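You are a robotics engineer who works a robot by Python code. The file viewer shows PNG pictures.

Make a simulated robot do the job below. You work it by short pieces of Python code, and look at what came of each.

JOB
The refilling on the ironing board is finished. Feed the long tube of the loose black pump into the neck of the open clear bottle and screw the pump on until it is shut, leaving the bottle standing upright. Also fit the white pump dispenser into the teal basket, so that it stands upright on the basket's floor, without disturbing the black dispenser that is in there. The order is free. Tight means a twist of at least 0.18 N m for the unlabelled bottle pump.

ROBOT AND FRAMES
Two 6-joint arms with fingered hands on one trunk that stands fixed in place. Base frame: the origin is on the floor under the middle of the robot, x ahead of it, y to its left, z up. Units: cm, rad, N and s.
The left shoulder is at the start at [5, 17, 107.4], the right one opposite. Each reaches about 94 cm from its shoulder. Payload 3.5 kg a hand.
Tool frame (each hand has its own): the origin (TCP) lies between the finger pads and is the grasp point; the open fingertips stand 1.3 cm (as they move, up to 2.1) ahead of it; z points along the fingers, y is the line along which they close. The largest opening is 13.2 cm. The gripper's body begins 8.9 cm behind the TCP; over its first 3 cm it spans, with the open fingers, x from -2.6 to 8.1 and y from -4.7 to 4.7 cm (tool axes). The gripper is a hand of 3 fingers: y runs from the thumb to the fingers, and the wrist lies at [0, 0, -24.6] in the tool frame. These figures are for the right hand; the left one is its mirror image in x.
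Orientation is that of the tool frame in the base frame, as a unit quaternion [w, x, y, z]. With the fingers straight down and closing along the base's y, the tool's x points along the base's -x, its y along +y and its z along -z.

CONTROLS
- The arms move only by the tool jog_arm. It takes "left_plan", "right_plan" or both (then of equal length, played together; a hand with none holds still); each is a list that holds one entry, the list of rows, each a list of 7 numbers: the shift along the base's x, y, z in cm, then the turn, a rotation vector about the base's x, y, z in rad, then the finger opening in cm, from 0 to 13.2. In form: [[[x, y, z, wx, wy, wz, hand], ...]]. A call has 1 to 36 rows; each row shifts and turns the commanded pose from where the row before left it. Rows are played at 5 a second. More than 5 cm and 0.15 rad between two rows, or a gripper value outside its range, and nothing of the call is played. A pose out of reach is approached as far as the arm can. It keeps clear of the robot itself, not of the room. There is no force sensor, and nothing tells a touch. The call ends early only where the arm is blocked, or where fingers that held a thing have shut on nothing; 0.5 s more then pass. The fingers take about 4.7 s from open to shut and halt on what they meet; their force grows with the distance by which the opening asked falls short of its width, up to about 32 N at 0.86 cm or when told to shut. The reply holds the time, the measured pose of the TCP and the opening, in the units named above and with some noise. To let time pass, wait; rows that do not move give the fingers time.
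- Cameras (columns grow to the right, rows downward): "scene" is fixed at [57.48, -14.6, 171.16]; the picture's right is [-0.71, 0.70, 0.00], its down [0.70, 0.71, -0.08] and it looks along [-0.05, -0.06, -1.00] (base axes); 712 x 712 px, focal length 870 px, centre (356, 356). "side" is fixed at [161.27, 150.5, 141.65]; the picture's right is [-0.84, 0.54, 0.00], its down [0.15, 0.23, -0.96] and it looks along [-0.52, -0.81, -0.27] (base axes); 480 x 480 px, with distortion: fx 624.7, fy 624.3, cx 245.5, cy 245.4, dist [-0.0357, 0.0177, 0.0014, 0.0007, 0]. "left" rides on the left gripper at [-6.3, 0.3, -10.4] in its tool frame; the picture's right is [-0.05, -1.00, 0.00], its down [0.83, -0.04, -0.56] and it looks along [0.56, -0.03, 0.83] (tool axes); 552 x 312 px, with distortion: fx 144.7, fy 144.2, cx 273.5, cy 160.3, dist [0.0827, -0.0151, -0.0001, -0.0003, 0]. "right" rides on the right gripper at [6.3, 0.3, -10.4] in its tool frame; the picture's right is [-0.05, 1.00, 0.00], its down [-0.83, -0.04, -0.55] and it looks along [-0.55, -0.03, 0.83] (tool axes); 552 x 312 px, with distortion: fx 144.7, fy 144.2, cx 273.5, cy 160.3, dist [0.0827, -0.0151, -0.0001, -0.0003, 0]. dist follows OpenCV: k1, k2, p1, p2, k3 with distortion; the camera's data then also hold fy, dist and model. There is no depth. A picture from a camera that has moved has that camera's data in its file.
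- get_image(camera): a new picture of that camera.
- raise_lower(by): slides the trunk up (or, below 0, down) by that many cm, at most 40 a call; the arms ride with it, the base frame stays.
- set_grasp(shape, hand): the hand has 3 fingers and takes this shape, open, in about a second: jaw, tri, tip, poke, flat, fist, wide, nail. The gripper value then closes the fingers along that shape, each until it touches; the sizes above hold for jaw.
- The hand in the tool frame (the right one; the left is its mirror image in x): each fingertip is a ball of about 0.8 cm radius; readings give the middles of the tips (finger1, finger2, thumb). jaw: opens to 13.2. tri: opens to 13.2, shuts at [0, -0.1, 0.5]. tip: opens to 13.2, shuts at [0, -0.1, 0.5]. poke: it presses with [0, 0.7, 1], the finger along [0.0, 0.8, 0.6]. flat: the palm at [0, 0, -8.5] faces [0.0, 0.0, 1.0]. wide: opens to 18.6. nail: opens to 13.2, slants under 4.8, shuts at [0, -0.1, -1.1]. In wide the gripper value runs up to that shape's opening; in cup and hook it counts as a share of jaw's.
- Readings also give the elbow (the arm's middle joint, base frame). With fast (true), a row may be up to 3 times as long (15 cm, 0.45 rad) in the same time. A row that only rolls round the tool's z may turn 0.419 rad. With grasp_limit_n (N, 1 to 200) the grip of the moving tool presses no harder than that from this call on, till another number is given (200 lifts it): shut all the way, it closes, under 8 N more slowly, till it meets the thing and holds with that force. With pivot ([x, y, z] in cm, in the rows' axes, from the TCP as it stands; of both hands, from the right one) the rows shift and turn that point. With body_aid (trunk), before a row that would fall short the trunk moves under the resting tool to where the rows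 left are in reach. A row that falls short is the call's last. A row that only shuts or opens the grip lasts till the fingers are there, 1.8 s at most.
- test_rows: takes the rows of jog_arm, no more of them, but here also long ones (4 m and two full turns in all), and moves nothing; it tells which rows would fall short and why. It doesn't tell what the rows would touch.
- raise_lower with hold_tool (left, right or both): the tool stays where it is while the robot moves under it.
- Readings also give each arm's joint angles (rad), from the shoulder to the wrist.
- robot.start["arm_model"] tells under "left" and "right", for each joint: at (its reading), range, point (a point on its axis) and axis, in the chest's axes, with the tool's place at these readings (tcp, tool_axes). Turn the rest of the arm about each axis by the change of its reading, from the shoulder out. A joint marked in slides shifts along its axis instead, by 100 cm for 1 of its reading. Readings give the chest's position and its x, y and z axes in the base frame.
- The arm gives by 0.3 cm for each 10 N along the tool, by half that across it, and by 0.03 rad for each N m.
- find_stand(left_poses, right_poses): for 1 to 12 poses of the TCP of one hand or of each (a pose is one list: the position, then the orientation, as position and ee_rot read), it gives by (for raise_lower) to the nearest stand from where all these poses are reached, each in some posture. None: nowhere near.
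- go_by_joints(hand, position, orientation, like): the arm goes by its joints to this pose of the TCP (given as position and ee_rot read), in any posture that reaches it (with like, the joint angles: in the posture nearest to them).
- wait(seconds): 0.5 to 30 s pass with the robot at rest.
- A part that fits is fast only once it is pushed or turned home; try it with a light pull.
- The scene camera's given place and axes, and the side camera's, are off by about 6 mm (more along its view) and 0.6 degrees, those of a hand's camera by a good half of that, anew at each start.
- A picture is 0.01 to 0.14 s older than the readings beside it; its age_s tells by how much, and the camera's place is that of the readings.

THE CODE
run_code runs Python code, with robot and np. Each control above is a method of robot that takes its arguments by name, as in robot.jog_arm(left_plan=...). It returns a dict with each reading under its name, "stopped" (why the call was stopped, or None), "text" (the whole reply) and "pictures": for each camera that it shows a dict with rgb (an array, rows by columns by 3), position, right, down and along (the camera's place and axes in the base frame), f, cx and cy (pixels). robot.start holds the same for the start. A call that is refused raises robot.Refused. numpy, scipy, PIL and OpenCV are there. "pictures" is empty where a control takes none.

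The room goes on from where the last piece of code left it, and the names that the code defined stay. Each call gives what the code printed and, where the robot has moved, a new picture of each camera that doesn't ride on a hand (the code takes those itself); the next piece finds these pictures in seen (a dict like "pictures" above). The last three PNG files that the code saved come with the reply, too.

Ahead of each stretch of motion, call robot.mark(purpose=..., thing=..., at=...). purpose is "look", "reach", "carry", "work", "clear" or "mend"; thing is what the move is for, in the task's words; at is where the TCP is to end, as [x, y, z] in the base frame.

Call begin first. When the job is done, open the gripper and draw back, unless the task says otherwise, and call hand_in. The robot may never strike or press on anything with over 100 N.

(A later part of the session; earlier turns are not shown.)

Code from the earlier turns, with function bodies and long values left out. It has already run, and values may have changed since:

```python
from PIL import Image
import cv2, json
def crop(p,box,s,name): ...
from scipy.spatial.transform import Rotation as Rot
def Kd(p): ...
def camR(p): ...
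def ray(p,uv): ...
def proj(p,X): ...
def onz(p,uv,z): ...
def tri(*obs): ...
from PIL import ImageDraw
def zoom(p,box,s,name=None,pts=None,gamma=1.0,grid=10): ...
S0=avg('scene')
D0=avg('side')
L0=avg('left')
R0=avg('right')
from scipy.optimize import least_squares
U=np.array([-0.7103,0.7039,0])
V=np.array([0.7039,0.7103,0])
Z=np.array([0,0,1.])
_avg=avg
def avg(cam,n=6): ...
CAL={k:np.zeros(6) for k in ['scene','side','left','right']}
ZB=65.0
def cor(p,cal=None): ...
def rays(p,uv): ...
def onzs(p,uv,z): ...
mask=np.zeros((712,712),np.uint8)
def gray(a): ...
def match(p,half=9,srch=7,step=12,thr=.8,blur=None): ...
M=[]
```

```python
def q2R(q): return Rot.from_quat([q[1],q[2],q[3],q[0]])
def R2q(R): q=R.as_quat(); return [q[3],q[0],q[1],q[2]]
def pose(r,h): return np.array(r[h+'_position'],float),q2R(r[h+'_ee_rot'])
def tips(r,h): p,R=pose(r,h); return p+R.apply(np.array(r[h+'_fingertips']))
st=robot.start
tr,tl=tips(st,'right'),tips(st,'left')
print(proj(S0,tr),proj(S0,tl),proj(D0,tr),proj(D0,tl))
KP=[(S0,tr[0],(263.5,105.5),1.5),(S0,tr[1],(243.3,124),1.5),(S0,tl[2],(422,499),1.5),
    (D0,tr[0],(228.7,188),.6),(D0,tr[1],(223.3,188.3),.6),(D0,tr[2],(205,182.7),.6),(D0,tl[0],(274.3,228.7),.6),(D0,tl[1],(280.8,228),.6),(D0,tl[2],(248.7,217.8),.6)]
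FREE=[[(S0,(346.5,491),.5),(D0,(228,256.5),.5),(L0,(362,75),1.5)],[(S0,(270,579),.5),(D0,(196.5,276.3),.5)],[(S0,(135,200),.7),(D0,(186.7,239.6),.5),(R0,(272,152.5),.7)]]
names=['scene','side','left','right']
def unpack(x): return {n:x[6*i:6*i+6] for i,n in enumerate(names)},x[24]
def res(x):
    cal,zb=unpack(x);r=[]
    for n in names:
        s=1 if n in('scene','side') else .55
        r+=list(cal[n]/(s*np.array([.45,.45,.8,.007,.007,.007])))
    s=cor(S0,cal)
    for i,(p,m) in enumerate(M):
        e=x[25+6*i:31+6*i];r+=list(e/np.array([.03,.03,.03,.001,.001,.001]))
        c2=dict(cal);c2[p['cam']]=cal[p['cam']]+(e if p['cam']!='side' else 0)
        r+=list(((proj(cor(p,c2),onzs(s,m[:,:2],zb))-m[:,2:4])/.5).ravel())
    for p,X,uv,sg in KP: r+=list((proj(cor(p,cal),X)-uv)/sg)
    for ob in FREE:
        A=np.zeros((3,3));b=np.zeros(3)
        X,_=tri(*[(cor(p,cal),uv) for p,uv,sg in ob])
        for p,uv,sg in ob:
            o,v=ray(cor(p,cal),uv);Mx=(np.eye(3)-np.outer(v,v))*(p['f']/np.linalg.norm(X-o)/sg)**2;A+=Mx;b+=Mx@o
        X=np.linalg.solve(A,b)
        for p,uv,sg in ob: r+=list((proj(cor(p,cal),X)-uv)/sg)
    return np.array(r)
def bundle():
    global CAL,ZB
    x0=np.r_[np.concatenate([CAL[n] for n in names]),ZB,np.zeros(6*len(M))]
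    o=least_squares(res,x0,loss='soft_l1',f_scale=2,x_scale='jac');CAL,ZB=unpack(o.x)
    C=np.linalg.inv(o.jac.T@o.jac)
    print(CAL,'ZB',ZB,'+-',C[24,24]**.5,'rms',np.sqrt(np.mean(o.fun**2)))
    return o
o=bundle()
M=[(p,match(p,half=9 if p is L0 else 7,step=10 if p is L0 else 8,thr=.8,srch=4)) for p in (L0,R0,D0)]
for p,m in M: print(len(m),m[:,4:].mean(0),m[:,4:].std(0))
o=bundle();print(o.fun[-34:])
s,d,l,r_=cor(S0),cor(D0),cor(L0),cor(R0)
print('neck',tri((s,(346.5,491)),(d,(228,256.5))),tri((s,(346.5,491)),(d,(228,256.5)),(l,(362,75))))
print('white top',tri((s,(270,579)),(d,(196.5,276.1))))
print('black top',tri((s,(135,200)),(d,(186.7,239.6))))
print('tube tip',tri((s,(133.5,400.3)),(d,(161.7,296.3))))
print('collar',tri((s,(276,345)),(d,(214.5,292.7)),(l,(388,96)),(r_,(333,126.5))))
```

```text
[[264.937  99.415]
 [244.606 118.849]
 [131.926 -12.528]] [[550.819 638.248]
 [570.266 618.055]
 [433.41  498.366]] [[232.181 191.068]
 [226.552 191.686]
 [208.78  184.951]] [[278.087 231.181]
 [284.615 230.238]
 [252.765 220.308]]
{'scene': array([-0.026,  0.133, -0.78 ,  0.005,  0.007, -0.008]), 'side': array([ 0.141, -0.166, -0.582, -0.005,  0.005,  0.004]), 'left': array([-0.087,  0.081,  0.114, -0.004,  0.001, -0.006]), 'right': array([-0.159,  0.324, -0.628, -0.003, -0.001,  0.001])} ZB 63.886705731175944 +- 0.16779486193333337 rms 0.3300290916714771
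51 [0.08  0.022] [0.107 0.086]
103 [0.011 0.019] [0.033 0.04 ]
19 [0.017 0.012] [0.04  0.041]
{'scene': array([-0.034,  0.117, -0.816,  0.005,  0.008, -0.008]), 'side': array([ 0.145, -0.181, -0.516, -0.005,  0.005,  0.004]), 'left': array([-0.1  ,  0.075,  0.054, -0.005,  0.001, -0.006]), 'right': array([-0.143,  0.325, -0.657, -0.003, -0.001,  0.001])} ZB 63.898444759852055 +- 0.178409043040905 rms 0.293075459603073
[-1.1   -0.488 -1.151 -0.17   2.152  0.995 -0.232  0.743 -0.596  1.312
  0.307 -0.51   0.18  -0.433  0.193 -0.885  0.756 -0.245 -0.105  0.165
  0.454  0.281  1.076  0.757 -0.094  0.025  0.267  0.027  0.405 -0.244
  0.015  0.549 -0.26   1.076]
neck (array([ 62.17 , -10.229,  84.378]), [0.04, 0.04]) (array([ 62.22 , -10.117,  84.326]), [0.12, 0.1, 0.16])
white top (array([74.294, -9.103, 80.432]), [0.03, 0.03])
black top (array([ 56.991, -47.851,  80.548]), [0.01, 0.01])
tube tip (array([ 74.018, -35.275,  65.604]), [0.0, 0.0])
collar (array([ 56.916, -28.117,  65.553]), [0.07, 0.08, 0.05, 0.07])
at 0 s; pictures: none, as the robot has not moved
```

```python
def uvz(X): X=np.array(X);return np.array([X@U,X@V,X[...,2]]).T
W=np.array([74.29,-9.10,0]);NK=np.array([62.2,-10.17,84.35])
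def zfor(p,xy,row): 
    zs=np.arange(55,125,.02);rr=proj(p,np.c_[np.full(len(zs),xy[0]),np.full(len(zs),xy[1]),zs])[:,1];return round(zs[np.abs(rr-row).argmin()],2)
print('white collar top/bot',zfor(d,W,288.2),zfor(d,W,294.2),'head',zfor(d,W,276))
print('neck base',zfor(d,NK,263.5),'shoulder',zfor(d,NK,270),'liquid',zfor(d,NK,311.5),zfor(d,NK,316))
print('white body',uvz(onzs(s,[(233,570),(321,570)],73.5)),uvz(onzs(s,[(275,545.5),(275,595.5)],74.7)),uvz(W))
print('white edge',uvz(onzs(s,[(259.5,548.5),(290,548.8),(258.5,592.2),(289,592.6)],74.8)))
print('collar',uvz(onzs(s,[(259,571),(288,571)],77)))
print('basket rim',tri((s,(150,348.5)),(d,(176,269.2))),tri((s,(140,171)),(d,(187,253))))
print('rim',uvz(onzs(s,[(66,280),(216,260),(150,348.5),(140,171),(82,335),(200,328)],74.5)))
print('floor',uvz(onzs(s,[(102,280),(104,325),(120,345),(137,257),(197,249)],64.3)))
print('wall floor line',uvz(onzs(s,[(185.5,58),(184,103)],0)),'board edges',uvz(onzs(s,[(82,360),(70,700),(394,300),(390,700)],ZB)))
pp=onzs(s,[(133.5,400.3),(243,357.7),(263.3,336.5),(272.7,360),(279.5,330),(288.7,353.5),(290,339.8),(311.5,331),(300,301.5),(315.3,339.5)],65.55);print(pp)
t=pp[0]-pp[7];t/=np.linalg.norm(t);C=pp[2:6].mean(0);n=np.cross(Z,t);print(t,C,np.c_[(pp-C)@t,(pp-C)@n])
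print('nozzle tip',tri((s,(298,303)),(l,(381.5,116)),(r_,(329.5,108.3))),'head',tri((s,(314,339)),(r_,(345,115))))
bp=onzs(s,[(313,471.5),(345,448.5),(350,527),(380,505.5),(305.5,501.5),(320,521.5),(372,454),(386,474)],80.5);print(bp-NK)
zoom(D0,(0,0,480,480),2.4,'a.png',gamma=.7,grid=40)
```

```text
white collar top/bot 76.5 74.52 head 80.46
neck base 82.08 shoulder 79.9 liquid 65.72 64.16
white body [[-63.885  46.043  73.5  ]
 [-54.107  45.983  73.5  ]] [[-59.162  43.171  74.7  ]
 [-59.08   48.57   74.7  ]] [-59.174  45.829   0.   ]
white edge [[-60.851  43.493  74.8  ]
 [-57.5    43.505  74.8  ]
 [-60.882  48.207  74.8  ]
 [-57.545  48.23   74.8  ]]
collar [[-60.645  45.571  77.   ]
 [-57.538  45.552  77.   ]]
basket rim (array([ 67.428, -36.628,  73.933]), [0.02, 0.02]) (array([ 54.367, -52.526,  73.733]), [0.18, 0.18])
rim [[-83.206  13.805  74.5  ]
 [-66.341  11.366  74.5  ]
 [-73.531  21.493  74.5  ]
 [-75.221   1.154  74.5  ]
 [-81.195  20.033  74.5  ]
 [-67.978  19.13   74.5  ]]
floor [[-82.083  12.043  64.3  ]
 [-81.657  17.69   64.3  ]
 [-79.599  20.169  64.3  ]
 [-77.808   9.097  64.3  ]
 [-70.337   8.014  64.3  ]]
wall floor line [[-85.035 -44.713   0.   ]
 [-85.115 -35.281   0.   ]] board edges [[-84.36   22.042  63.898]
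 [-84.425  63.083  63.898]
 [-45.609  14.184  63.898]
 [-45.905  62.891  63.898]]
[[ 74.031 -35.288  65.55 ]
 [ 60.879 -29.745  65.55 ]
 [ 57.291 -29.895  65.55 ]
 [ 58.471 -27.001  65.55 ]
 [ 55.31  -29.086  65.55 ]
 [ 56.513 -26.209  65.55 ]
 [ 55.226 -27.314  65.55 ]
 [ 52.58  -26.252  65.55 ]
 [ 51.05  -29.87   65.55 ]
 [ 52.976 -25.172  65.55 ]]
[ 0.922 -0.388  0.   ] [ 56.896 -28.048  65.55 ] [[18.601 -0.021]
 [ 4.33  -0.018]
 [ 1.081 -1.549]
 [ 1.045  1.576]
 [-1.059 -1.572]
 [-1.067  1.546]
 [-1.824  0.028]
 [-4.675 -0.021]
 [-4.68  -3.949]
 [-4.729  1.128]]
nozzle tip (array([ 51.39 , -29.957,  64.34 ]), [0.16, 0.12, 0.09]) head (array([ 53.178, -25.367,  65.909]), [0.14, 0.14])
[[ 1.228 -3.733 -3.85 ]
 [-2.824 -3.11  -3.85 ]
 [ 2.459  3.056 -3.85 ]
 [-1.313  3.657 -3.85 ]
 [ 3.939 -2.054 -3.85 ]
 [ 4.291  0.475 -3.85 ]
 [-4.444 -0.729 -3.85 ]
 [-4.037  1.773 -3.85 ]]
at 0 s; pictures: a.png
```

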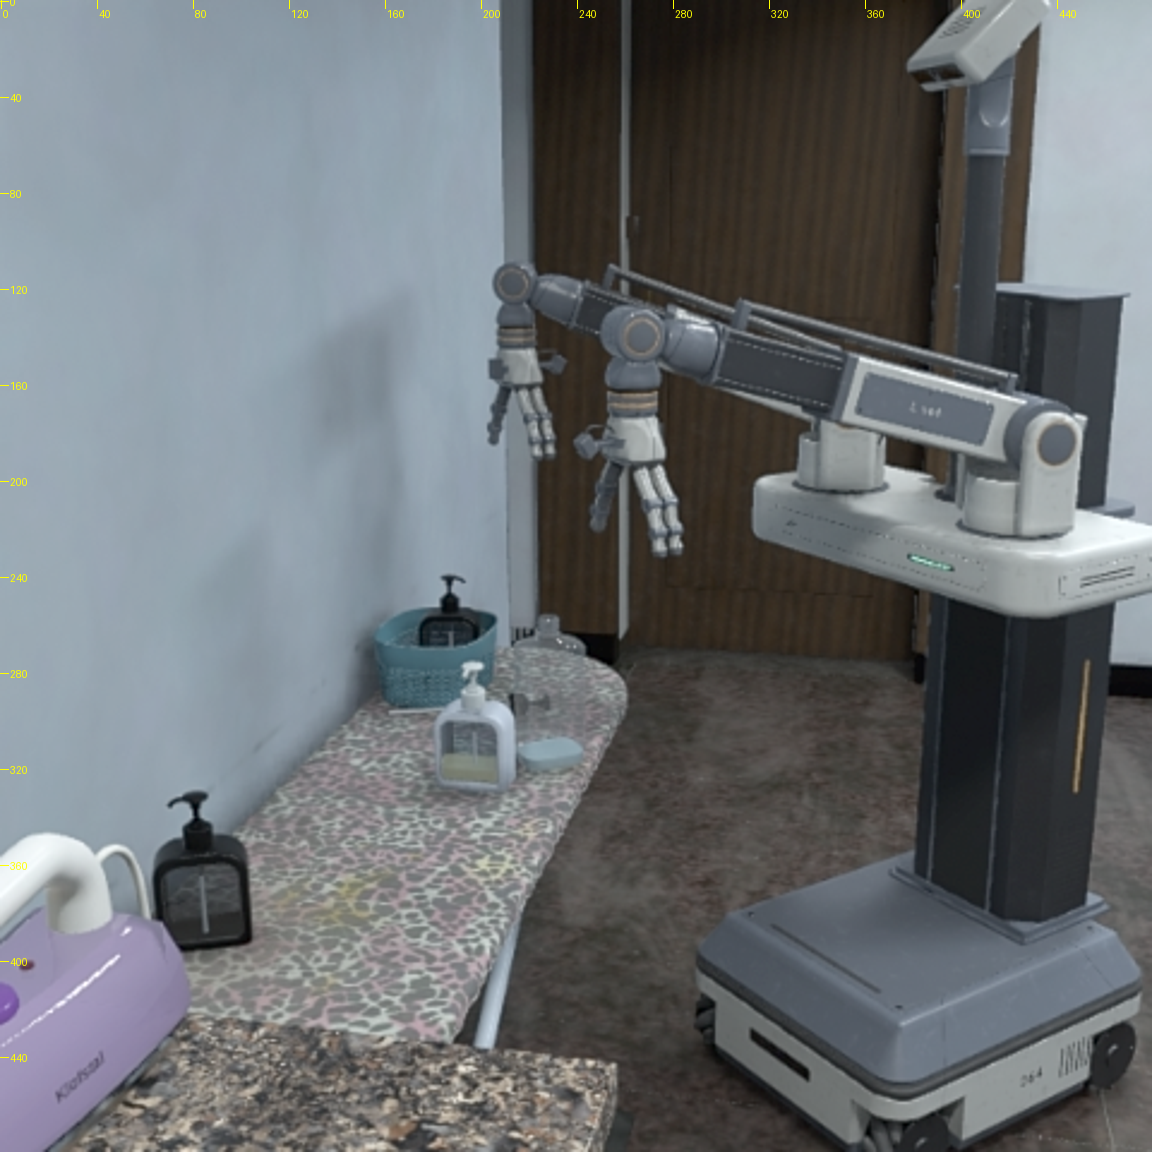

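```python
from scipy.interpolate import CubicSpline, PchipInterpolator
from scipy.spatial.transform import Slerp
from scipy.ndimage import gaussian_filter1d
AM=st['arm_model']
def state(n=5):
    rs=[robot.get_image(camera='left') for i in range(1)]
    return rs[0]
print(state().keys())
def fk(h,q,chest=None):
    m=AM[h];p=np.array(m['tcp'],float);R=Rot.from_matrix(np.array(m['tool_axes']).T)
    for i in range(6,-1,-1):
        dq=q[i]-m['at'][i];a=np.array(m['axis'][i]);c=np.array(m['point'][i])
        if i==2: continue
        if m['slides'][i]: p=p+a*100*dq
        else: r=Rot.from_rotvec(a*dq);p=c+r.apply(p-c);R=r*R
    A=Rot.from_matrix(np.array(st['chest axes']).T)
    return np.array(chest if chest is not None else last['chest position'])+A.apply(p),A*R
def ik(h,p,R,q0):
    def f(q): pp,RR=fk(h,q);return np.r_[(pp-p)/30,(RR*R.inv()).as_rotvec(),1e-4*(q-q0)]
    return least_squares(f,np.array(q0,float)).x
def frame(z,x):
    z=np.array(z,float);z/=np.linalg.norm(z);x=np.array(x,float);x-=z*(x@z);x/=np.linalg.norm(x);return Rot.from_matrix(np.c_[x,np.cross(z,x),z])
last=st
CMD={h:[*pose(st,h),13.2] for h in('left','right')}
def traj(start,keys,N,sm=.05):
    """keys: (share of the way, p, R, opening); rounded corners, eased ends"""
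    ks=[(0,*start)]+list(keys)
    if ks[-1][0]<1: ks.append((1,*ks[-1][1:]))
    T=np.array([k[0] for k in ks]);g=np.linspace(0,1,401)
    Pp=np.array([np.interp(g,T,[k[1][i] for k in ks]) for i in range(3)]).T
    Q=Slerp(T,Rot.concatenate([k[2] for k in ks]))(g).as_quat()
    for i in range(1,len(Q)):
        if Q[i]@Q[i-1]<0:Q[i]*=-1
    A=np.c_[Pp,Q];pad=int(sm*400*2.5)+1
    A=gaussian_filter1d(np.pad(A,((pad,pad),(0,0)),'edge'),sm*400,axis=0,mode='nearest',truncate=2.5)
    G=np.pad(np.interp(g,T,[k[3] for k in ks]),pad,'edge')
    ii=np.round(np.linspace(0,len(A)-1,N+1)).astype(int)
    return [(A[i,:3],Rot.from_quat(A[i,3:]),G[i]) for i in ii]
def rows(tr): return [[*map(float,b[0]-a[0]),*map(float,(b[1]*a[1].inv()).as_rotvec()),float(np.clip(b[2],0,13.2))] for a,b in zip(tr,tr[1:])]
def check(h,tr,q0=None,show=False):
    q=np.array(last[h+'_joint angles'] if q0 is None else q0);qs=[]
    for p,R,g in tr: q=ik(h,p,R,q);qs.append(q)
    qs=np.array(qs);r=np.array(rows(tr))
    print(h,'step',np.linalg.norm(r[:,:3],axis=1).max().round(2),np.linalg.norm(r[:,3:6],axis=1).max().round(3),'\n min',qs.min(0),'\n max',qs.max(0),'\n end',qs[-1],'dq',np.abs(np.diff(qs,axis=0)).max().round(2))
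    if show:
        for (p,R,g),q in zip(tr,qs): print(p,R.apply([0,0,1]),round(g,1),q)
    return qs[-1]
def plans(kw): return {h+'_plan':[rows(t)] for h,t in kw.items() if t is not None}
def test(left=None,right=None): print(robot.test_rows(**plans(dict(left=left,right=right)))['text'])
def play(left=None,right=None,**kw):
    global last
    last=robot.jog_arm(**plans(dict(left=left,right=right)),**kw)
    print('t',last['t'],'stopped',last['stopped'],'chest',last['chest position'])
    for h,t in (('left',left),('right',right)):
        if t is None: continue
        CMD[h]=list(t[-1]);p,R=pose(last,h)
        print(h,p,'err',p-t[-1][0],(R*t[-1][1].inv()).as_rotvec(),'open',last[h+'_gripper_width'],last[h+'_fingertips'],last[h+'_joint angles'])
    if last['stopped']: print(last['text'])
# poses
W=np.array([74.25,-9.07,0])
a6=np.radians(6);RW=frame(-Z*np.cos(a6)+V*np.sin(a6),-V)
dL=np.array([-.153,-.988,0]);RL=frame(dL,-Z)
Lpre=np.array([62.5,4.5,79.])
tL=traj(CMD['left'],[(.5,[59,7,90],Slerp([0,1],Rot.concatenate([CMD['left'][1],RL]))(.5),13.2),(1,Lpre,RL,13.2)],22)
Wpre=W+Z*84.5
tR=traj(CMD['right'],[(.72,W+[-1,-4,93],RW,6),(1,Wpre,RW,6)],22)
qL=check('left',tL);qR=check('right',tR);test(tL,tR)
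# later key poses
dI=np.array([.45,.893,0]);RI=frame(dI,Z);RP=frame(-Z,-t)
Lg=np.array([NK[0],NK[1],77.])
for nm,pr,Rr in [('ins top',NK+Z*21,RI),('ins end',NK+Z*.3,RI),('screw',NK-Z*.7,frame(-Z,[-1,0,0]))]:
    print(nm);test([CMD['left'],(Lpre,RL,13.2),(Lg,RL,8.5),(Lg,RL,8.5)],[CMD['right'],(C+Z*30,RP,3),(pr+Z*5,Rr,3),(pr,Rr,3)])
```

```text
dict_keys(['stopped', 'text', 'taken', 'pictures'])
left step 1.36 0.126 
 min [-0.282  1.146 -0.     0.053 -0.002 -1.883 -0.448] 
 max [ 0.222  1.84   0.     0.265  1.424 -1.391  1.85 ] 
 end [ 0.19   1.146 -0.     0.265  1.424 -1.883 -0.448] dq 0.17
right step 3.56 0.063 
 min [-0.089  1.597 -0.     0.108 -0.002 -1.91  -2.31 ] 
 max [ 0.641  1.911  0.     0.257  0.071 -1.517 -2.2  ] 
 end [-0.089  1.597 -0.     0.257  0.067 -1.517 -2.272] dq 0.06
every row is in reach
left fingertips at the last pose, as now bent (base frame): [[69.7, 2.8, 80.2], [69.7, 2.8, 77.8], [55.0, 5.2, 79.0]]
right fingertips at the last pose, as now bent (base frame): [[68.0, -4.5, 84.0], [69.7, -2.8, 84.2], [79.4, -14.2, 84.2]]
ins top
every row is in reach
left fingertips at the last pose, as now bent (base frame): [[69.4, -11.9, 78.2], [69.4, -11.9, 75.8], [54.7, -9.5, 77.0]]
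right fingertips at the last pose, as now bent (base frame): [[68.9, -12.9, 106.6], [68.9, -12.9, 104.2], [55.5, -6.3, 105.4]]
ins end
every row is in reach
left fingertips at the last pose, as now bent (base frame): [[69.4, -11.9, 78.2], [69.4, -11.9, 75.8], [54.7, -9.5, 77.0]]
right fingertips at the last pose, as now bent (base frame): [[68.9, -12.9, 85.9], [68.9, -12.9, 83.5], [55.5, -6.3, 84.7]]
screw
every row is in reach
left fingertips at the last pose, as now bent (base frame): [[69.4, -11.9, 78.2], [69.4, -11.9, 75.8], [54.7, -9.5, 77.0]]
right fingertips at the last pose, as now bent (base frame): [[60.9, -2.6, 83.2], [63.3, -2.6, 83.2], [62.0, -17.5, 83.3]]
at 0 s; pictures: scene, side
```

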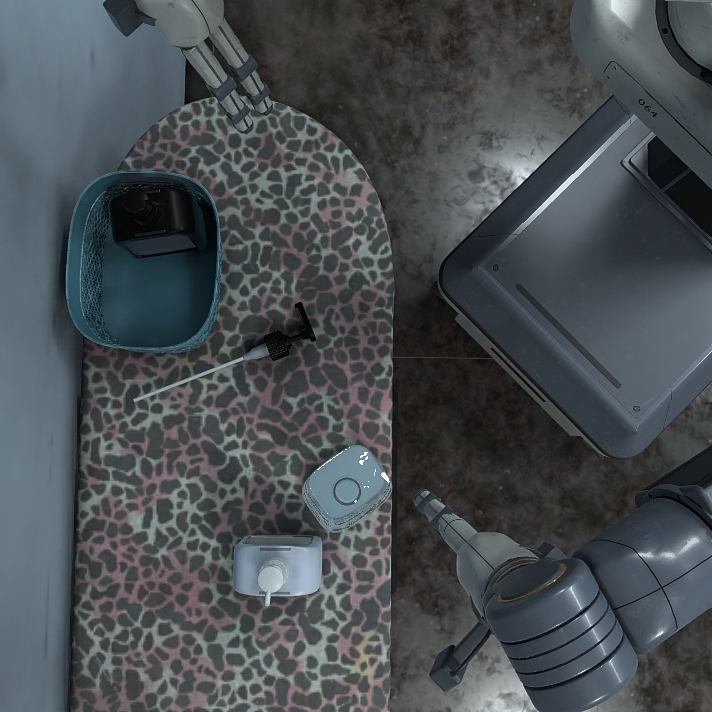

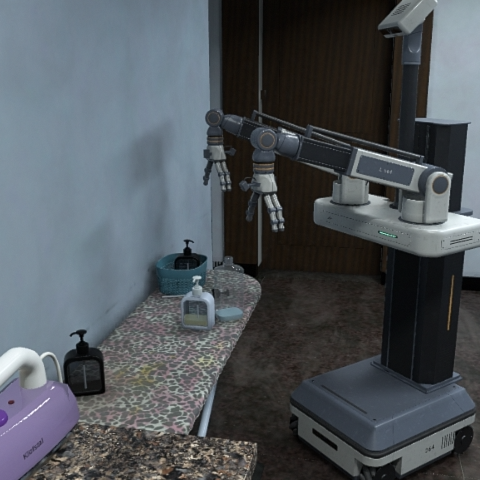

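```python
robot.mark(purpose='reach',thing='white pump dispenser',at=[float(x) for x in W+Z*76])
play(tL,tR)
L1=avg('left');R1=avg('right');S1=avg('scene');D1=avg('side')
def circ(c,r,ax=Z,n=24):
    ax=np.array(ax,float);a=np.cross(ax,[.3,.5,.81]);a/=np.linalg.norm(a);b=np.cross(ax,a);th=np.linspace(0,2*np.pi,n,endpoint=False)
    return np.array(c)+r*(np.outer(np.cos(th),a)+np.outer(np.sin(th),b))
pts=np.vstack([circ(W+Z*76.5,1.55),circ(W+Z*74.5,1.55),circ(W+Z*80.45,1.3),circ(NK,1.38)])
zoom(R1,(0,0,552,312),2.6,'a.png',pts=proj(cor(R1),pts),grid=40)
zoom(L1,(0,0,552,312),2.6,'b.png',pts=proj(cor(L1),pts),grid=40)
```

```text
t 5.5 stopped None chest [0.07, -0.03, 107.38]
left [62.39  4.41 79.08] err [-0.11 -0.09  0.08] [-0.001  0.005  0.   ] open 13.19 [[-1.18, 7.45, 0.44], [1.15, 7.45, 0.48], [0.02, -7.56, 0.33]] [0.192, 1.145, 0.0, 0.262, 1.424, -1.883, -0.445]
right [74.14 -8.82 84.47] err [-0.11  0.25 -0.03] [-0.003  0.002 -0.001] open 5.97 [[1.23, 3.87, 0.65], [-1.16, 3.83, 0.64], [0.03, -3.83, 0.39]] [-0.094, 1.599, 0.0, 0.255, 0.065, -1.518, -2.269]
at 6 s; pictures: scene, side, a.png, b.png
```

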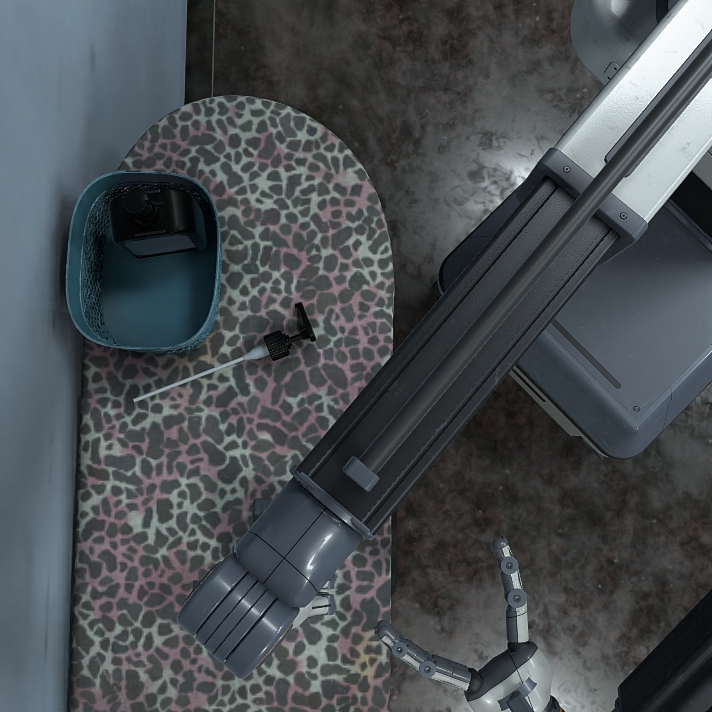

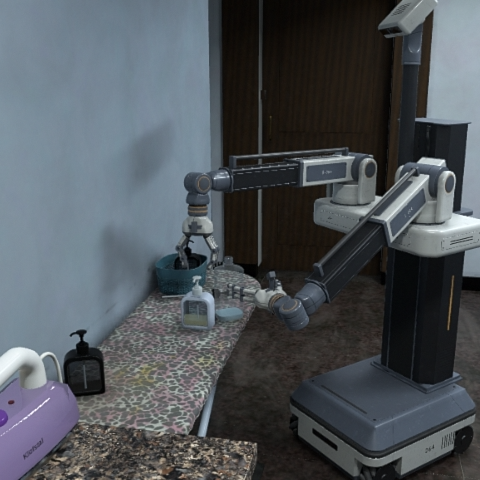

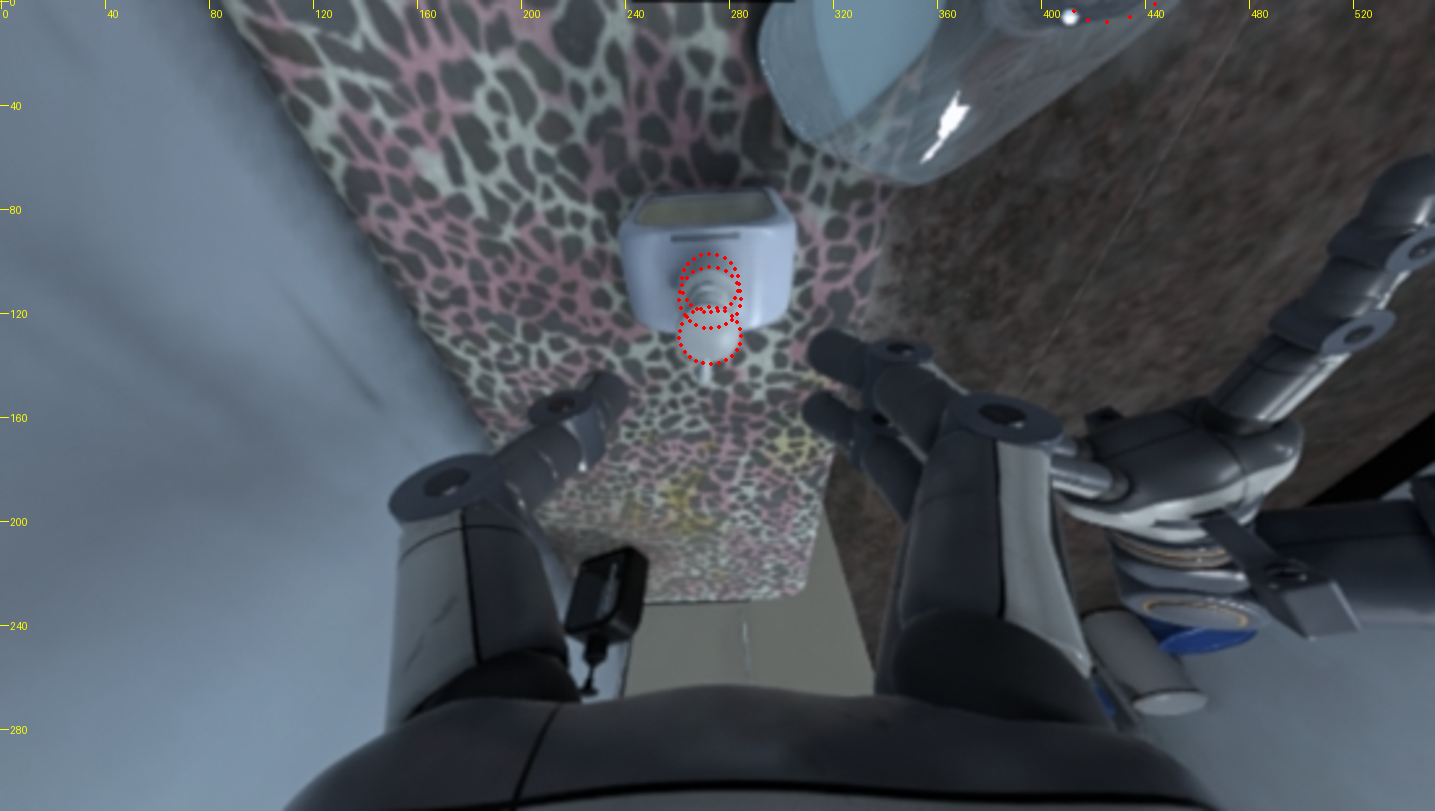

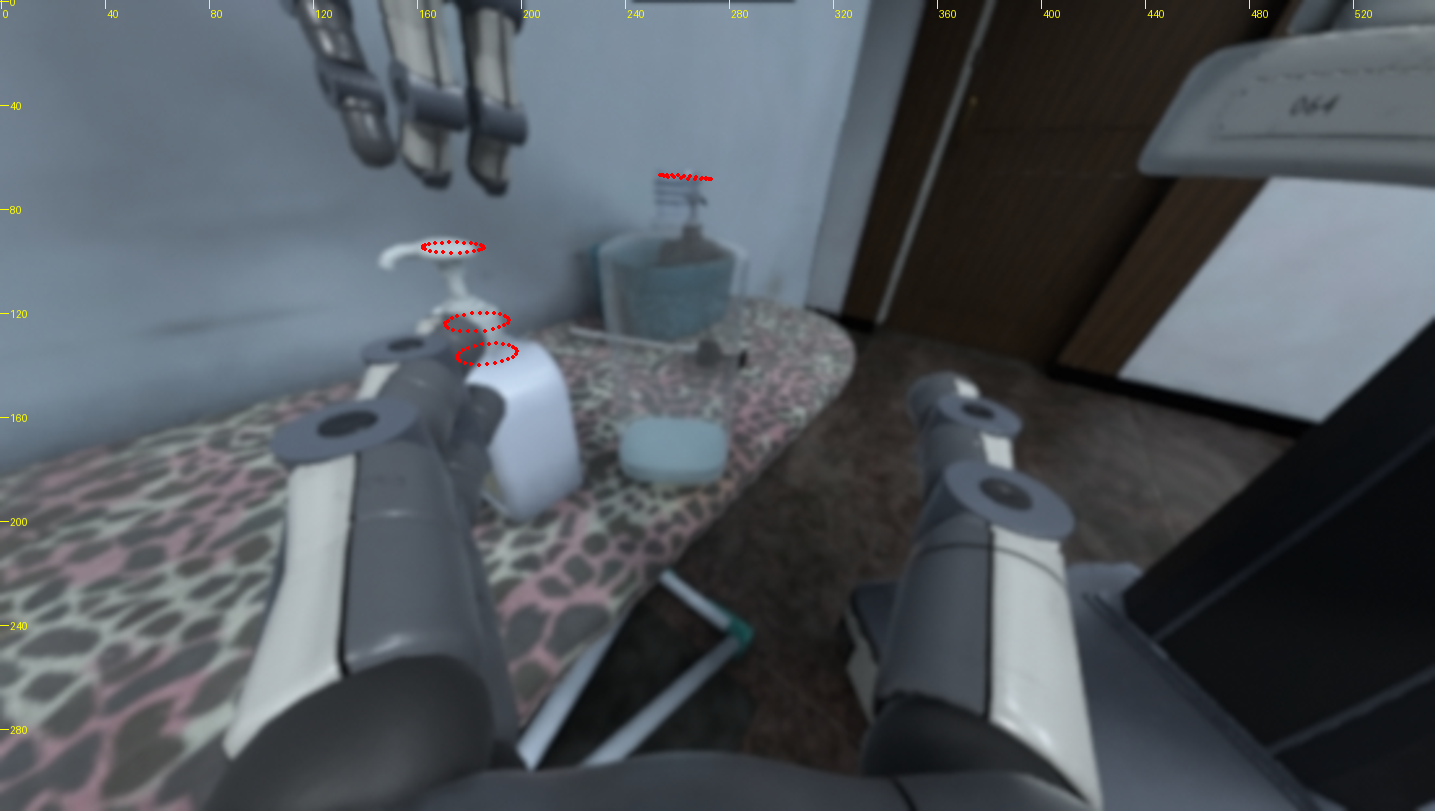

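```python
for p in (L1,R1):
    m=match(p,half=8,step=9,thr=.8,srch=6);print(len(m),m[:,4:].mean(0),m[:,4:].std(0));M.append((p,m))
o=bundle()
M=[(p,match(p,half=8,step=9,thr=.8,srch=3)) for p,_ in M];o=bundle()
s,d=cor(S1),cor(D1)
zoom(L1,(130,50,300,200),7,'a.png')
zoom(R1,(225,60,320,160),9,'b.png')
a=zoom(S0,(230,290,330,375),6,gamma=.6);b=zoom(S1,(230,290,330,375),6,gamma=.6)
Image.fromarray(np.hstack([np.array(a),np.array(b)])).save('c.png')
print('neck',tri((cor(S0),(346.5,491)),(d,(228,256.5))))
print('white top',tri((cor(S0),(270,579)),(d,(196.5,276.1))))
```

```text
108 [-3.504 -1.306] [1.298 0.418]
185 [-0.719 -0.73 ] [0.304 0.25 ]
{'scene': array([ 0.296,  0.185, -0.768,  0.006,  0.003, -0.008]), 'side': array([ 0.286, -0.187, -0.468, -0.005,  0.004,  0.008]), 'left': array([ 0.1  ,  0.045,  0.046, -0.005,  0.003, -0.007]), 'right': array([-0.263,  0.467, -0.638, -0.003, -0.001,  0.   ])} ZB 64.02505950513977 +- 0.0792712086940192 rms 0.8623740947867433
{'scene': array([ 0.225,  0.191, -0.789,  0.006,  0.003, -0.008]), 'side': array([ 0.286, -0.276, -0.35 , -0.006,  0.004,  0.008]), 'left': array([ 0.095,  0.048,  0.061, -0.004,  0.004, -0.007]), 'right': array([-0.255,  0.402, -0.675, -0.004, -0.001,  0.   ])} ZB 64.04451239319528 +- 0.07779120501823157 rms 0.29717001598611825
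neck (array([ 62.229, -10.315,  84.43 ]), [0.03, 0.03])
white top (array([74.351, -9.202, 80.523]), [0.02, 0.02])
at 6 s; pictures: a.png, b.png, c.png
```

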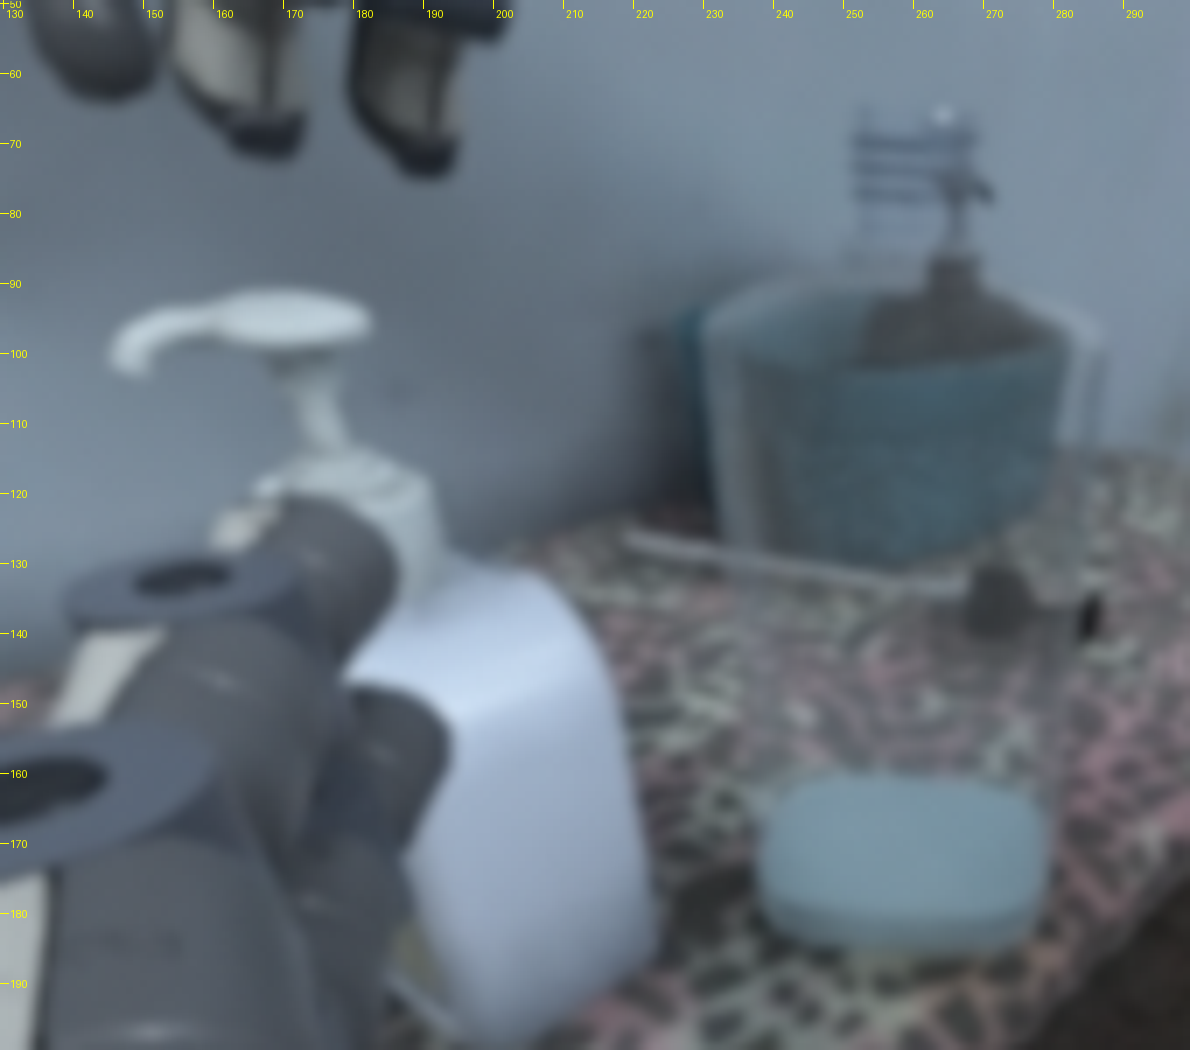

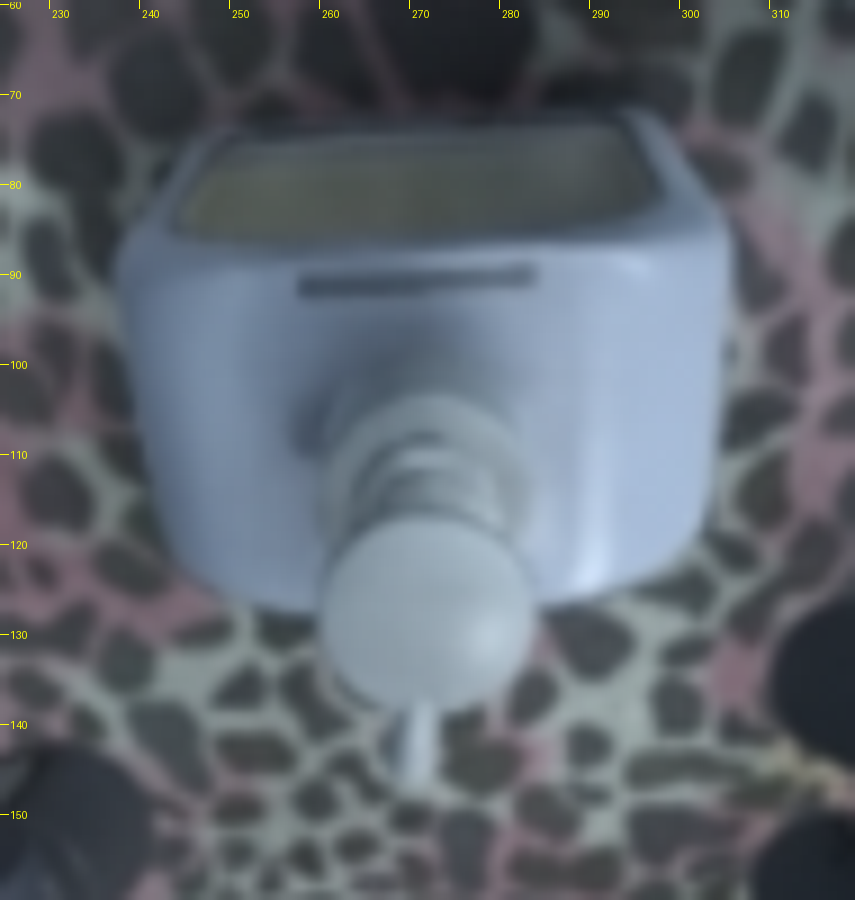

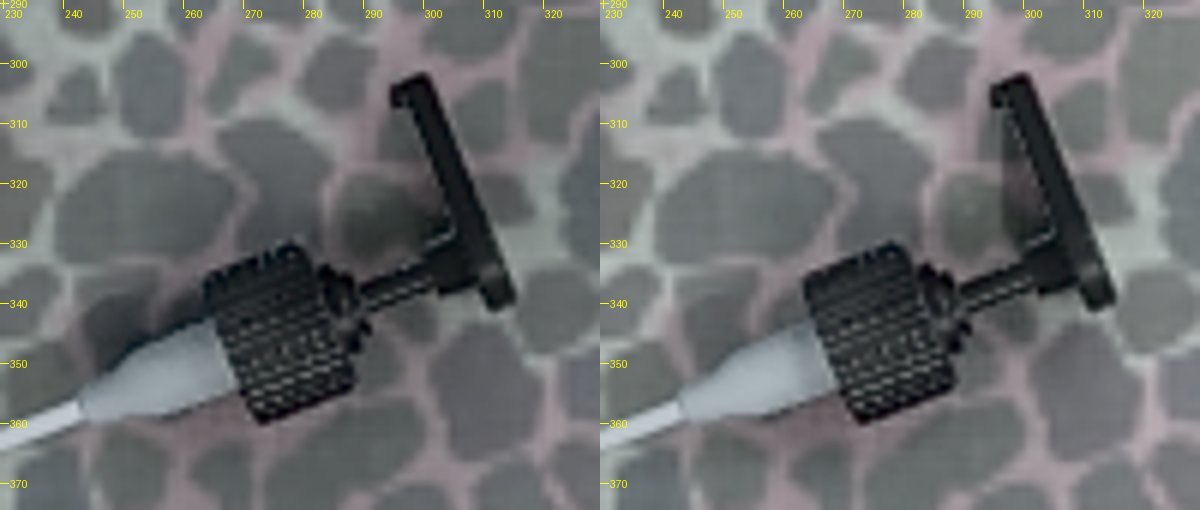

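```python
l,r_=cor(L1),cor(R1)
print('white top',tri((cor(S0),(270,579)),(l,(170.5,94.6)),(r_,(272,127.8))))
print('neck',tri((cor(S0),(346.5,491)),(l,(260,65.5))))
W=np.array([74.31,-9.17,0])
for z in (74.5,75,76.5,77): 
    q=proj(l,circ(W+Z*z,1.55,n=90));q2=proj(r_,circ(W+Z*z,1.55,n=90));print(z,q[q[:,0].argmax()],q2[q2[:,1].argmin()])
print([zfor(l,[62.23,-10.3],x) for x in (65.5,70,73.5,77.3,88,99)])
# the hand's resting pose, from the averaged camera pose
def campose2tool(p):
    R=camR(p);u,_,vt=np.linalg.svd(R);return p['position'],Rot.from_matrix(u@vt)
MOUNT={}
for h,p in (('left',L0),('right',R0)):
    c,Rc=campose2tool(p);pp,RR=pose(st,h);MOUNT[h]=(RR.inv().apply(c-pp),RR.inv()*Rc);print(MOUNT[h][0])
def handpose(p):
    c,Rc=campose2tool(p);m=MOUNT[p['cam']];R=Rc*m[1].inv();return c-R.apply(m[0]),R
print(handpose(R1)[0],handpose(L1)[0],CMD['right'][0],CMD['left'][0])
print(np.array([robot.get_image(camera='right')['pictures']['right']['position'] for i in range(4)]))
```

```text
white top (array([74.402, -9.184, 80.387]), [0.04, 0.09, 0.06])
neck (array([ 62.302, -10.315,  84.595]), [0.11, 0.11])
74.5 [196.325 134.492] [272.915  96.131]
75 [195.56  131.626] [272.913  97.325]
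76.5 [193.122 122.571] [272.907 101.203]
77 [192.258 119.159] [272.905 102.605]
[np.float64(84.62), np.float64(84.1), np.float64(83.68), np.float64(83.22), np.float64(81.84), np.float64(80.28)]
[ -6.26    0.073 -10.24 ]
[  6.389   0.402 -10.181]
[74.191 -8.922 84.644] [62.814  4.479 79.144] [74.25 -9.07 84.5 ] [62.5  4.5 79. ]
[[ 68.69 -13.86  94.13]
 [ 68.69 -13.86  94.13]
 [ 68.69 -13.86  94.13]
 [ 68.69 -13.86  94.13]]
at 6 s; pictures: none, as the robot has not moved
```

```python
def res(x):
    cal,zb=unpack(x);r=[]
    for n in names:
        s=1 if n in('scene','side') else .55
        r+=list(cal[n]/(s*np.array([.45,.45,.8,.007,.007,.007])))
    s=cor(S0,cal);per={}
    for i,(p,m) in enumerate(M):
        e=x[25+6*i:31+6*i];r+=list(e/np.array([.1,.1,.1,.003,.003,.003]))
        c2=dict(cal);c2[p['cam']]=cal[p['cam']]+(e if p['cam']!='side' else 0);per[id(p)]=cor(p,c2)
        r+=list(((proj(per[id(p)],onzs(s,m[:,:2],zb))-m[:,2:4])/.4).ravel())
    for p,X,uv,sg in KP: r+=list((proj(cor(p,cal),X)-uv)/sg)
    for ob in FREE:
        ob=[(per.get(id(p)) or cor(p,cal),uv,sg) for p,uv,sg in ob]
        A=np.zeros((3,3));b=np.zeros(3)
        X,_=tri(*[(p,uv) for p,uv,sg in ob])
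        for p,uv,sg in ob:
            o,v=ray(p,uv);Mx=(np.eye(3)-np.outer(v,v))*(p['f']/np.linalg.norm(X-o)/sg)**2;A+=Mx;b+=Mx@o
        X=np.linalg.solve(A,b)
        for p,uv,sg in ob: r+=list((proj(p,X)-uv)/sg)
    global PER;PER=per
    return np.array(r)
FREE[0].append((L1,(260,66),1.));FREE[1]+=[(L1,(170.5,94.3),1.),(R1,(272,127.8),.7)]
o=bundle();print(o.x[25:].reshape(-1,6));res(o.x)
l,r_=PER[id(L1)],PER[id(R1)];s=cor(S0);d=cor(D0)
print('white top',tri((s,(270,579)),(l,(170.5,94.6)),(r_,(272,127.8))))
print('neck',tri((s,(346.5,491)),(l,(260,66))))
for h in('left','right'): print(h,fk(h,last[h+'_joint angles'])[0],last[h+'_position'],CMD[h][0])
print(r_['position'],cor(R1)['position'])
print([zfor(l,[62.23,-10.3],x) for x in (65.5,70,73.5,77.3,88,99)])
print('white collar top/bot',zfor(d,W,288.2),zfor(d,W,294.2))
```

```text
{'scene': array([ 0.094,  0.244, -0.756,  0.007,  0.005, -0.008]), 'side': array([ 0.241, -0.204, -0.242, -0.005,  0.004,  0.006]), 'left': array([ 0.13 ,  0.055,  0.081, -0.005,  0.002, -0.005]), 'right': array([-0.188,  0.337, -0.657, -0.003, -0.001,  0.001])} ZB 63.99228647930695 +- 0.11275564831903787 rms 0.31476490019997166
[[-0.076 -0.021 -0.054 -0.    -0.001 -0.002]
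 [-0.019  0.04  -0.024 -0.    -0.001 -0.   ]
 [-0.     0.    -0.     0.    -0.    -0.   ]
 [ 0.103  0.03   0.059 -0.003  0.002 -0.   ]
 [-0.01   0.006 -0.004 -0.001  0.     0.001]]
white top (array([74.304, -9.172, 80.282]), [0.01, 0.01, 0.02])
neck (array([ 62.193, -10.279,  84.39 ]), [0.03, 0.03])
left [62.208  4.542 79.289] [62.39, 4.41, 79.08] [62.5  4.5 79. ]
right [73.991 -8.842 84.861] [74.14, -8.82, 84.47] [74.25 -9.07 84.5 ]
[ 68.71  -14.112  94.857] [ 68.702 -14.107  94.85 ]
[np.float64(84.44), np.float64(83.92), np.float64(83.52), np.float64(83.06), np.float64(81.68), np.float64(80.12)]
white collar top/bot 76.56 74.6
at 6 s; pictures: none, as the robot has not moved
```

```python
W=np.array([74.30,-9.16,0]);NK=np.array([62.2,-10.27,84.39])
def sync(h,w=.6):
    p,R=pose(last,h);CMD[h][0]=CMD[h][0]*(1-w)+p*w;CMD[h][1]=Slerp([0,1],Rot.concatenate([CMD[h][1],R]))(w)
def grip(tr,g,n=1): return tr+[(tr[-1][0],tr[-1][1],g)]*n
sync('right')
Wg=W+Z*76.4-V*.06
tR=grip(traj(CMD['right'],[(1,Wg,RW,5)],8,sm=.12),0)
play(right=tR,grasp_limit_n=22)
L2=avg('left');R2=avg('right');D2=avg('side')
zoom(R2,(150,60,400,260),4,'a.png',grid=20);zoom(L2,(100,40,300,210),5,'b.png',grid=20);zoom(D2,(160,240,250,340),9,'c.png')
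```

```text
t 8.9 stopped None chest [0.09, -0.03, 107.38]
right [74.2  -9.11 76.43] err [-0.058  0.093  0.03 ] [ 0.001 -0.003  0.002] open 2.14 [[1.21, 1.79, 0.53], [-1.14, 1.71, 0.47], [0.01, -2.09, 0.39]] [-0.087, 1.478, 0.0, 0.258, 0.072, -1.396, -2.283]
at 9 s; pictures: scene, side, a.png, b.png, c.png
```

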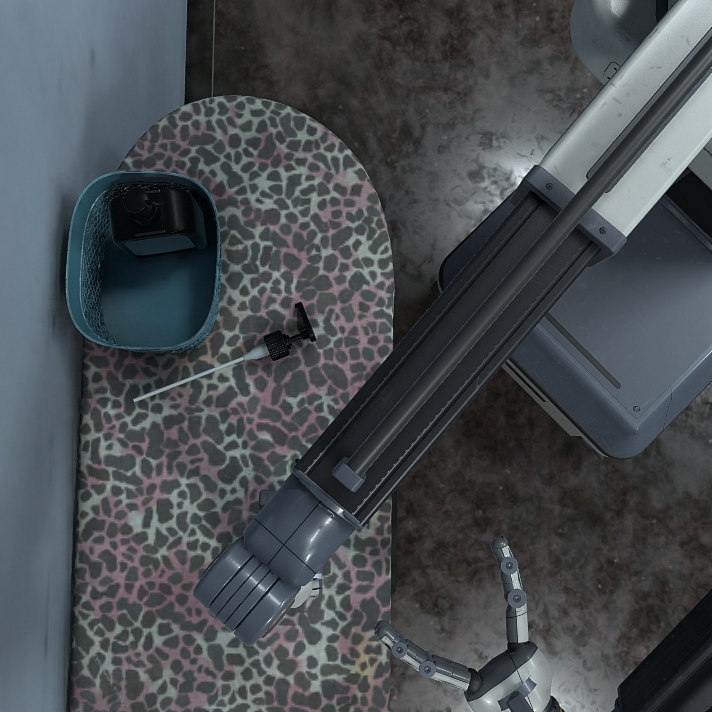

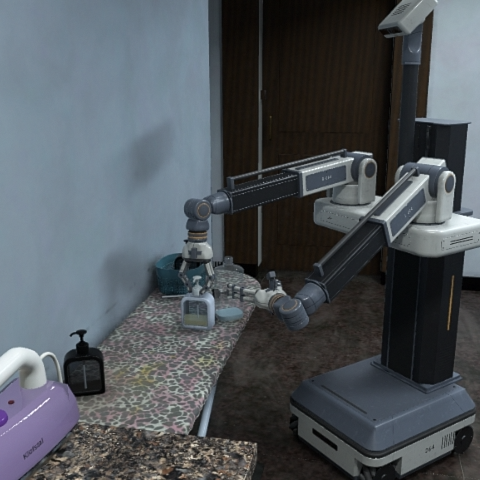

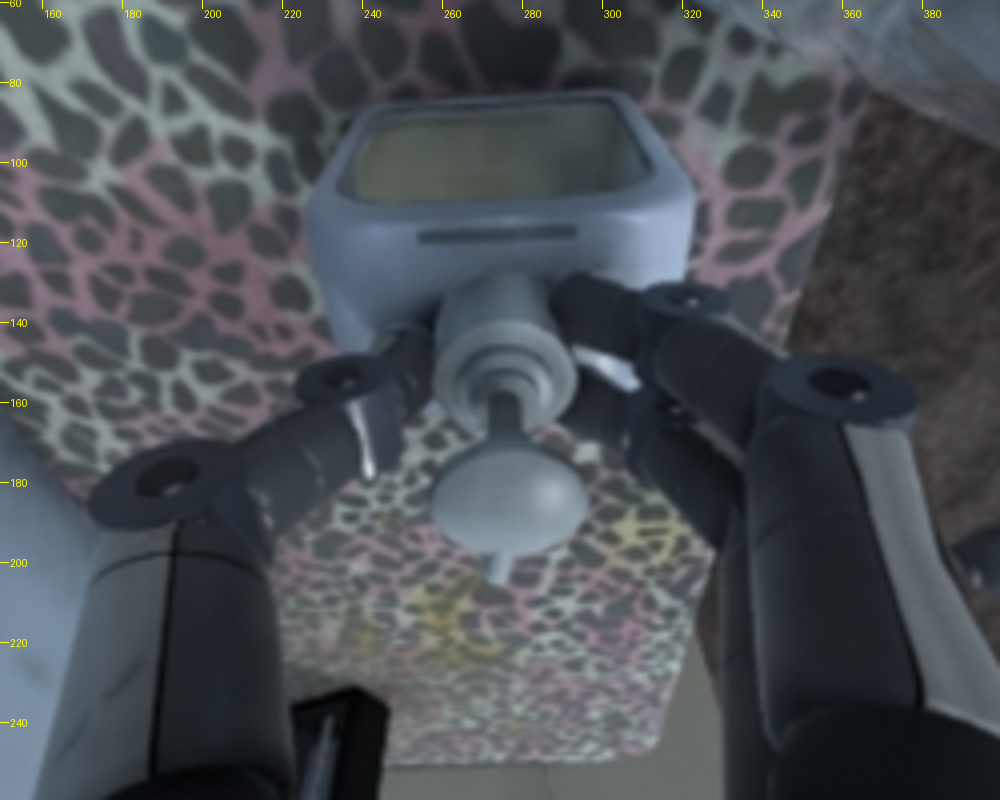

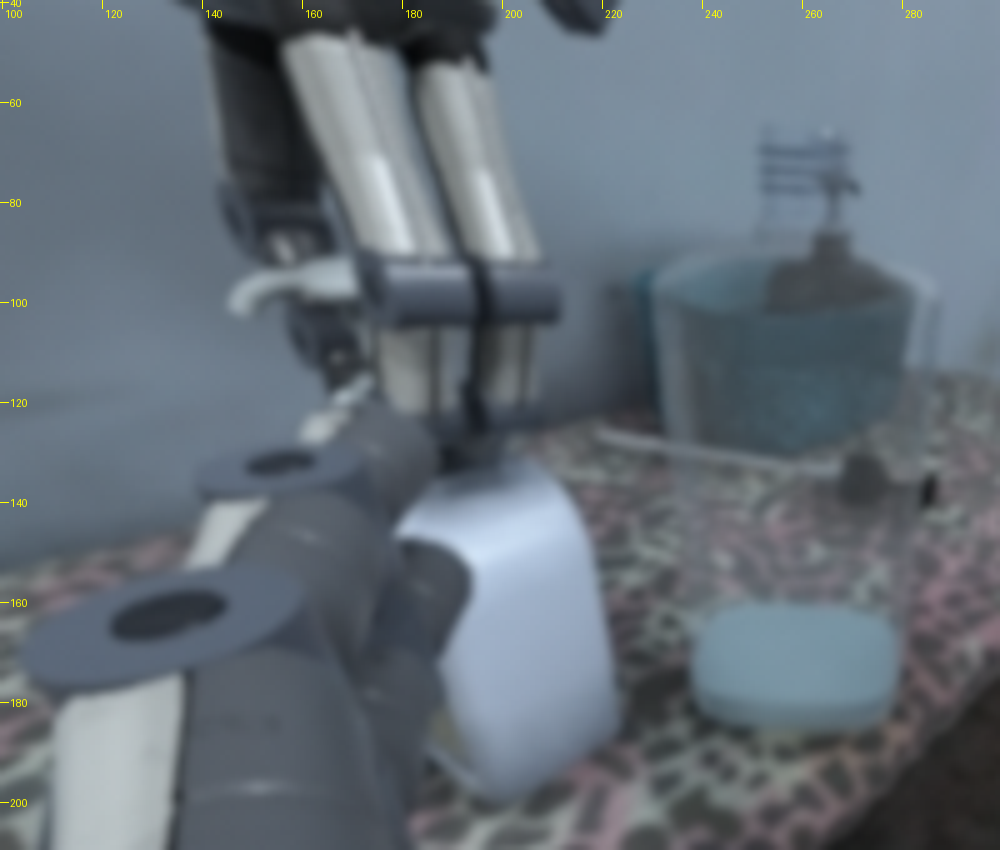

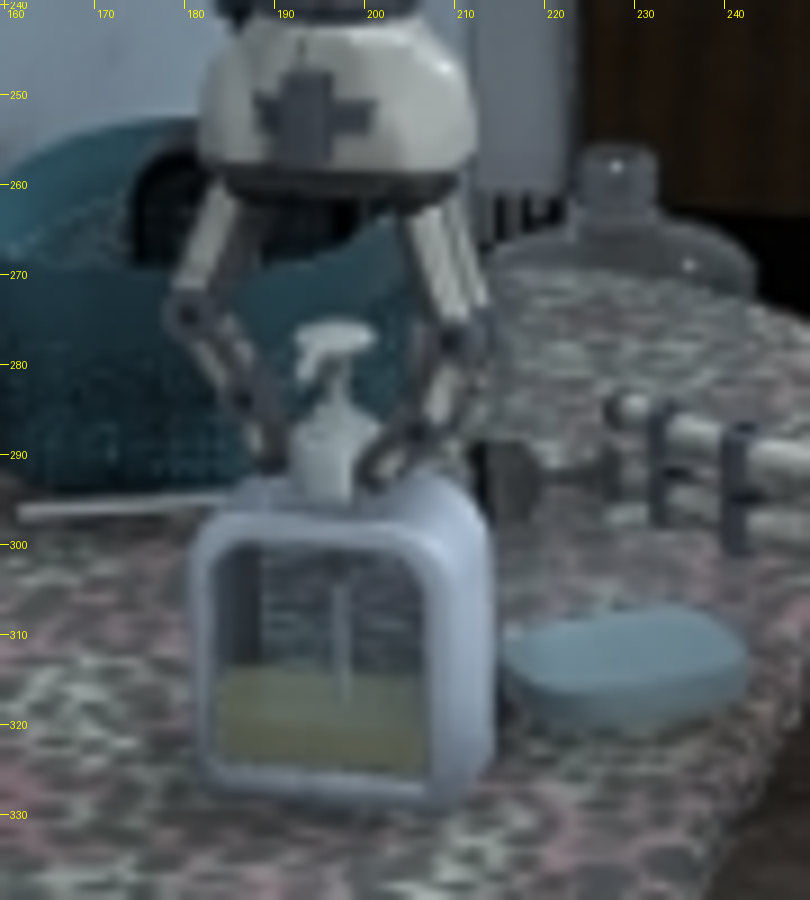

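```python
def B(u,v,z): return U*u+V*v+Z*z
Wd=B(-74.8,14.6,76.6)
robot.mark(purpose='carry',thing='white pump dispenser',at=[float(x) for x in Wd])
tR=traj(CMD['right'],[(.16,Wg+Z*4-U*.6,RW,0),(.38,B(-64.5,41,87),RW,0),(.6,B(-69.5,30,90.5),RW,0),(.92,B(-74.6,15.2,90.3),RW,0),(1,B(-74.8,14.6,88.5),RW,0)],20)
check('right',tR);play(right=tR)
R3=avg('right');D3=avg('side');S3=avg('scene')
zoom(R3,(150,10,400,260),4,'a.png',grid=20,gamma=.8);zoom(D3,(130,180,250,310),8,'b.png',gamma=.8)
```

```text
right step 3.52 0.0 
 min [-0.088  1.474  0.     0.21   0.069 -1.647 -2.801] 
 max [ 0.447  1.688  0.     0.261  0.099 -1.395 -2.282] 
 end [ 0.447  1.659  0.     0.21   0.099 -1.624 -2.801] dq 0.05
t 13.2 stopped None chest [0.17, -0.05, 107.33]
right [ 63.28 -42.41  88.62] err [-0.127 -0.129  0.12 ] [-0.     0.005  0.001] open 2.11 [[1.21, 1.79, 0.53], [-1.14, 1.71, 0.47], [-0.02, -2.0, 0.39]] [0.449, 1.665, 0.0, 0.209, 0.098, -1.634, -2.803]
at 13 s; pictures: scene, side, a.png, b.png
```

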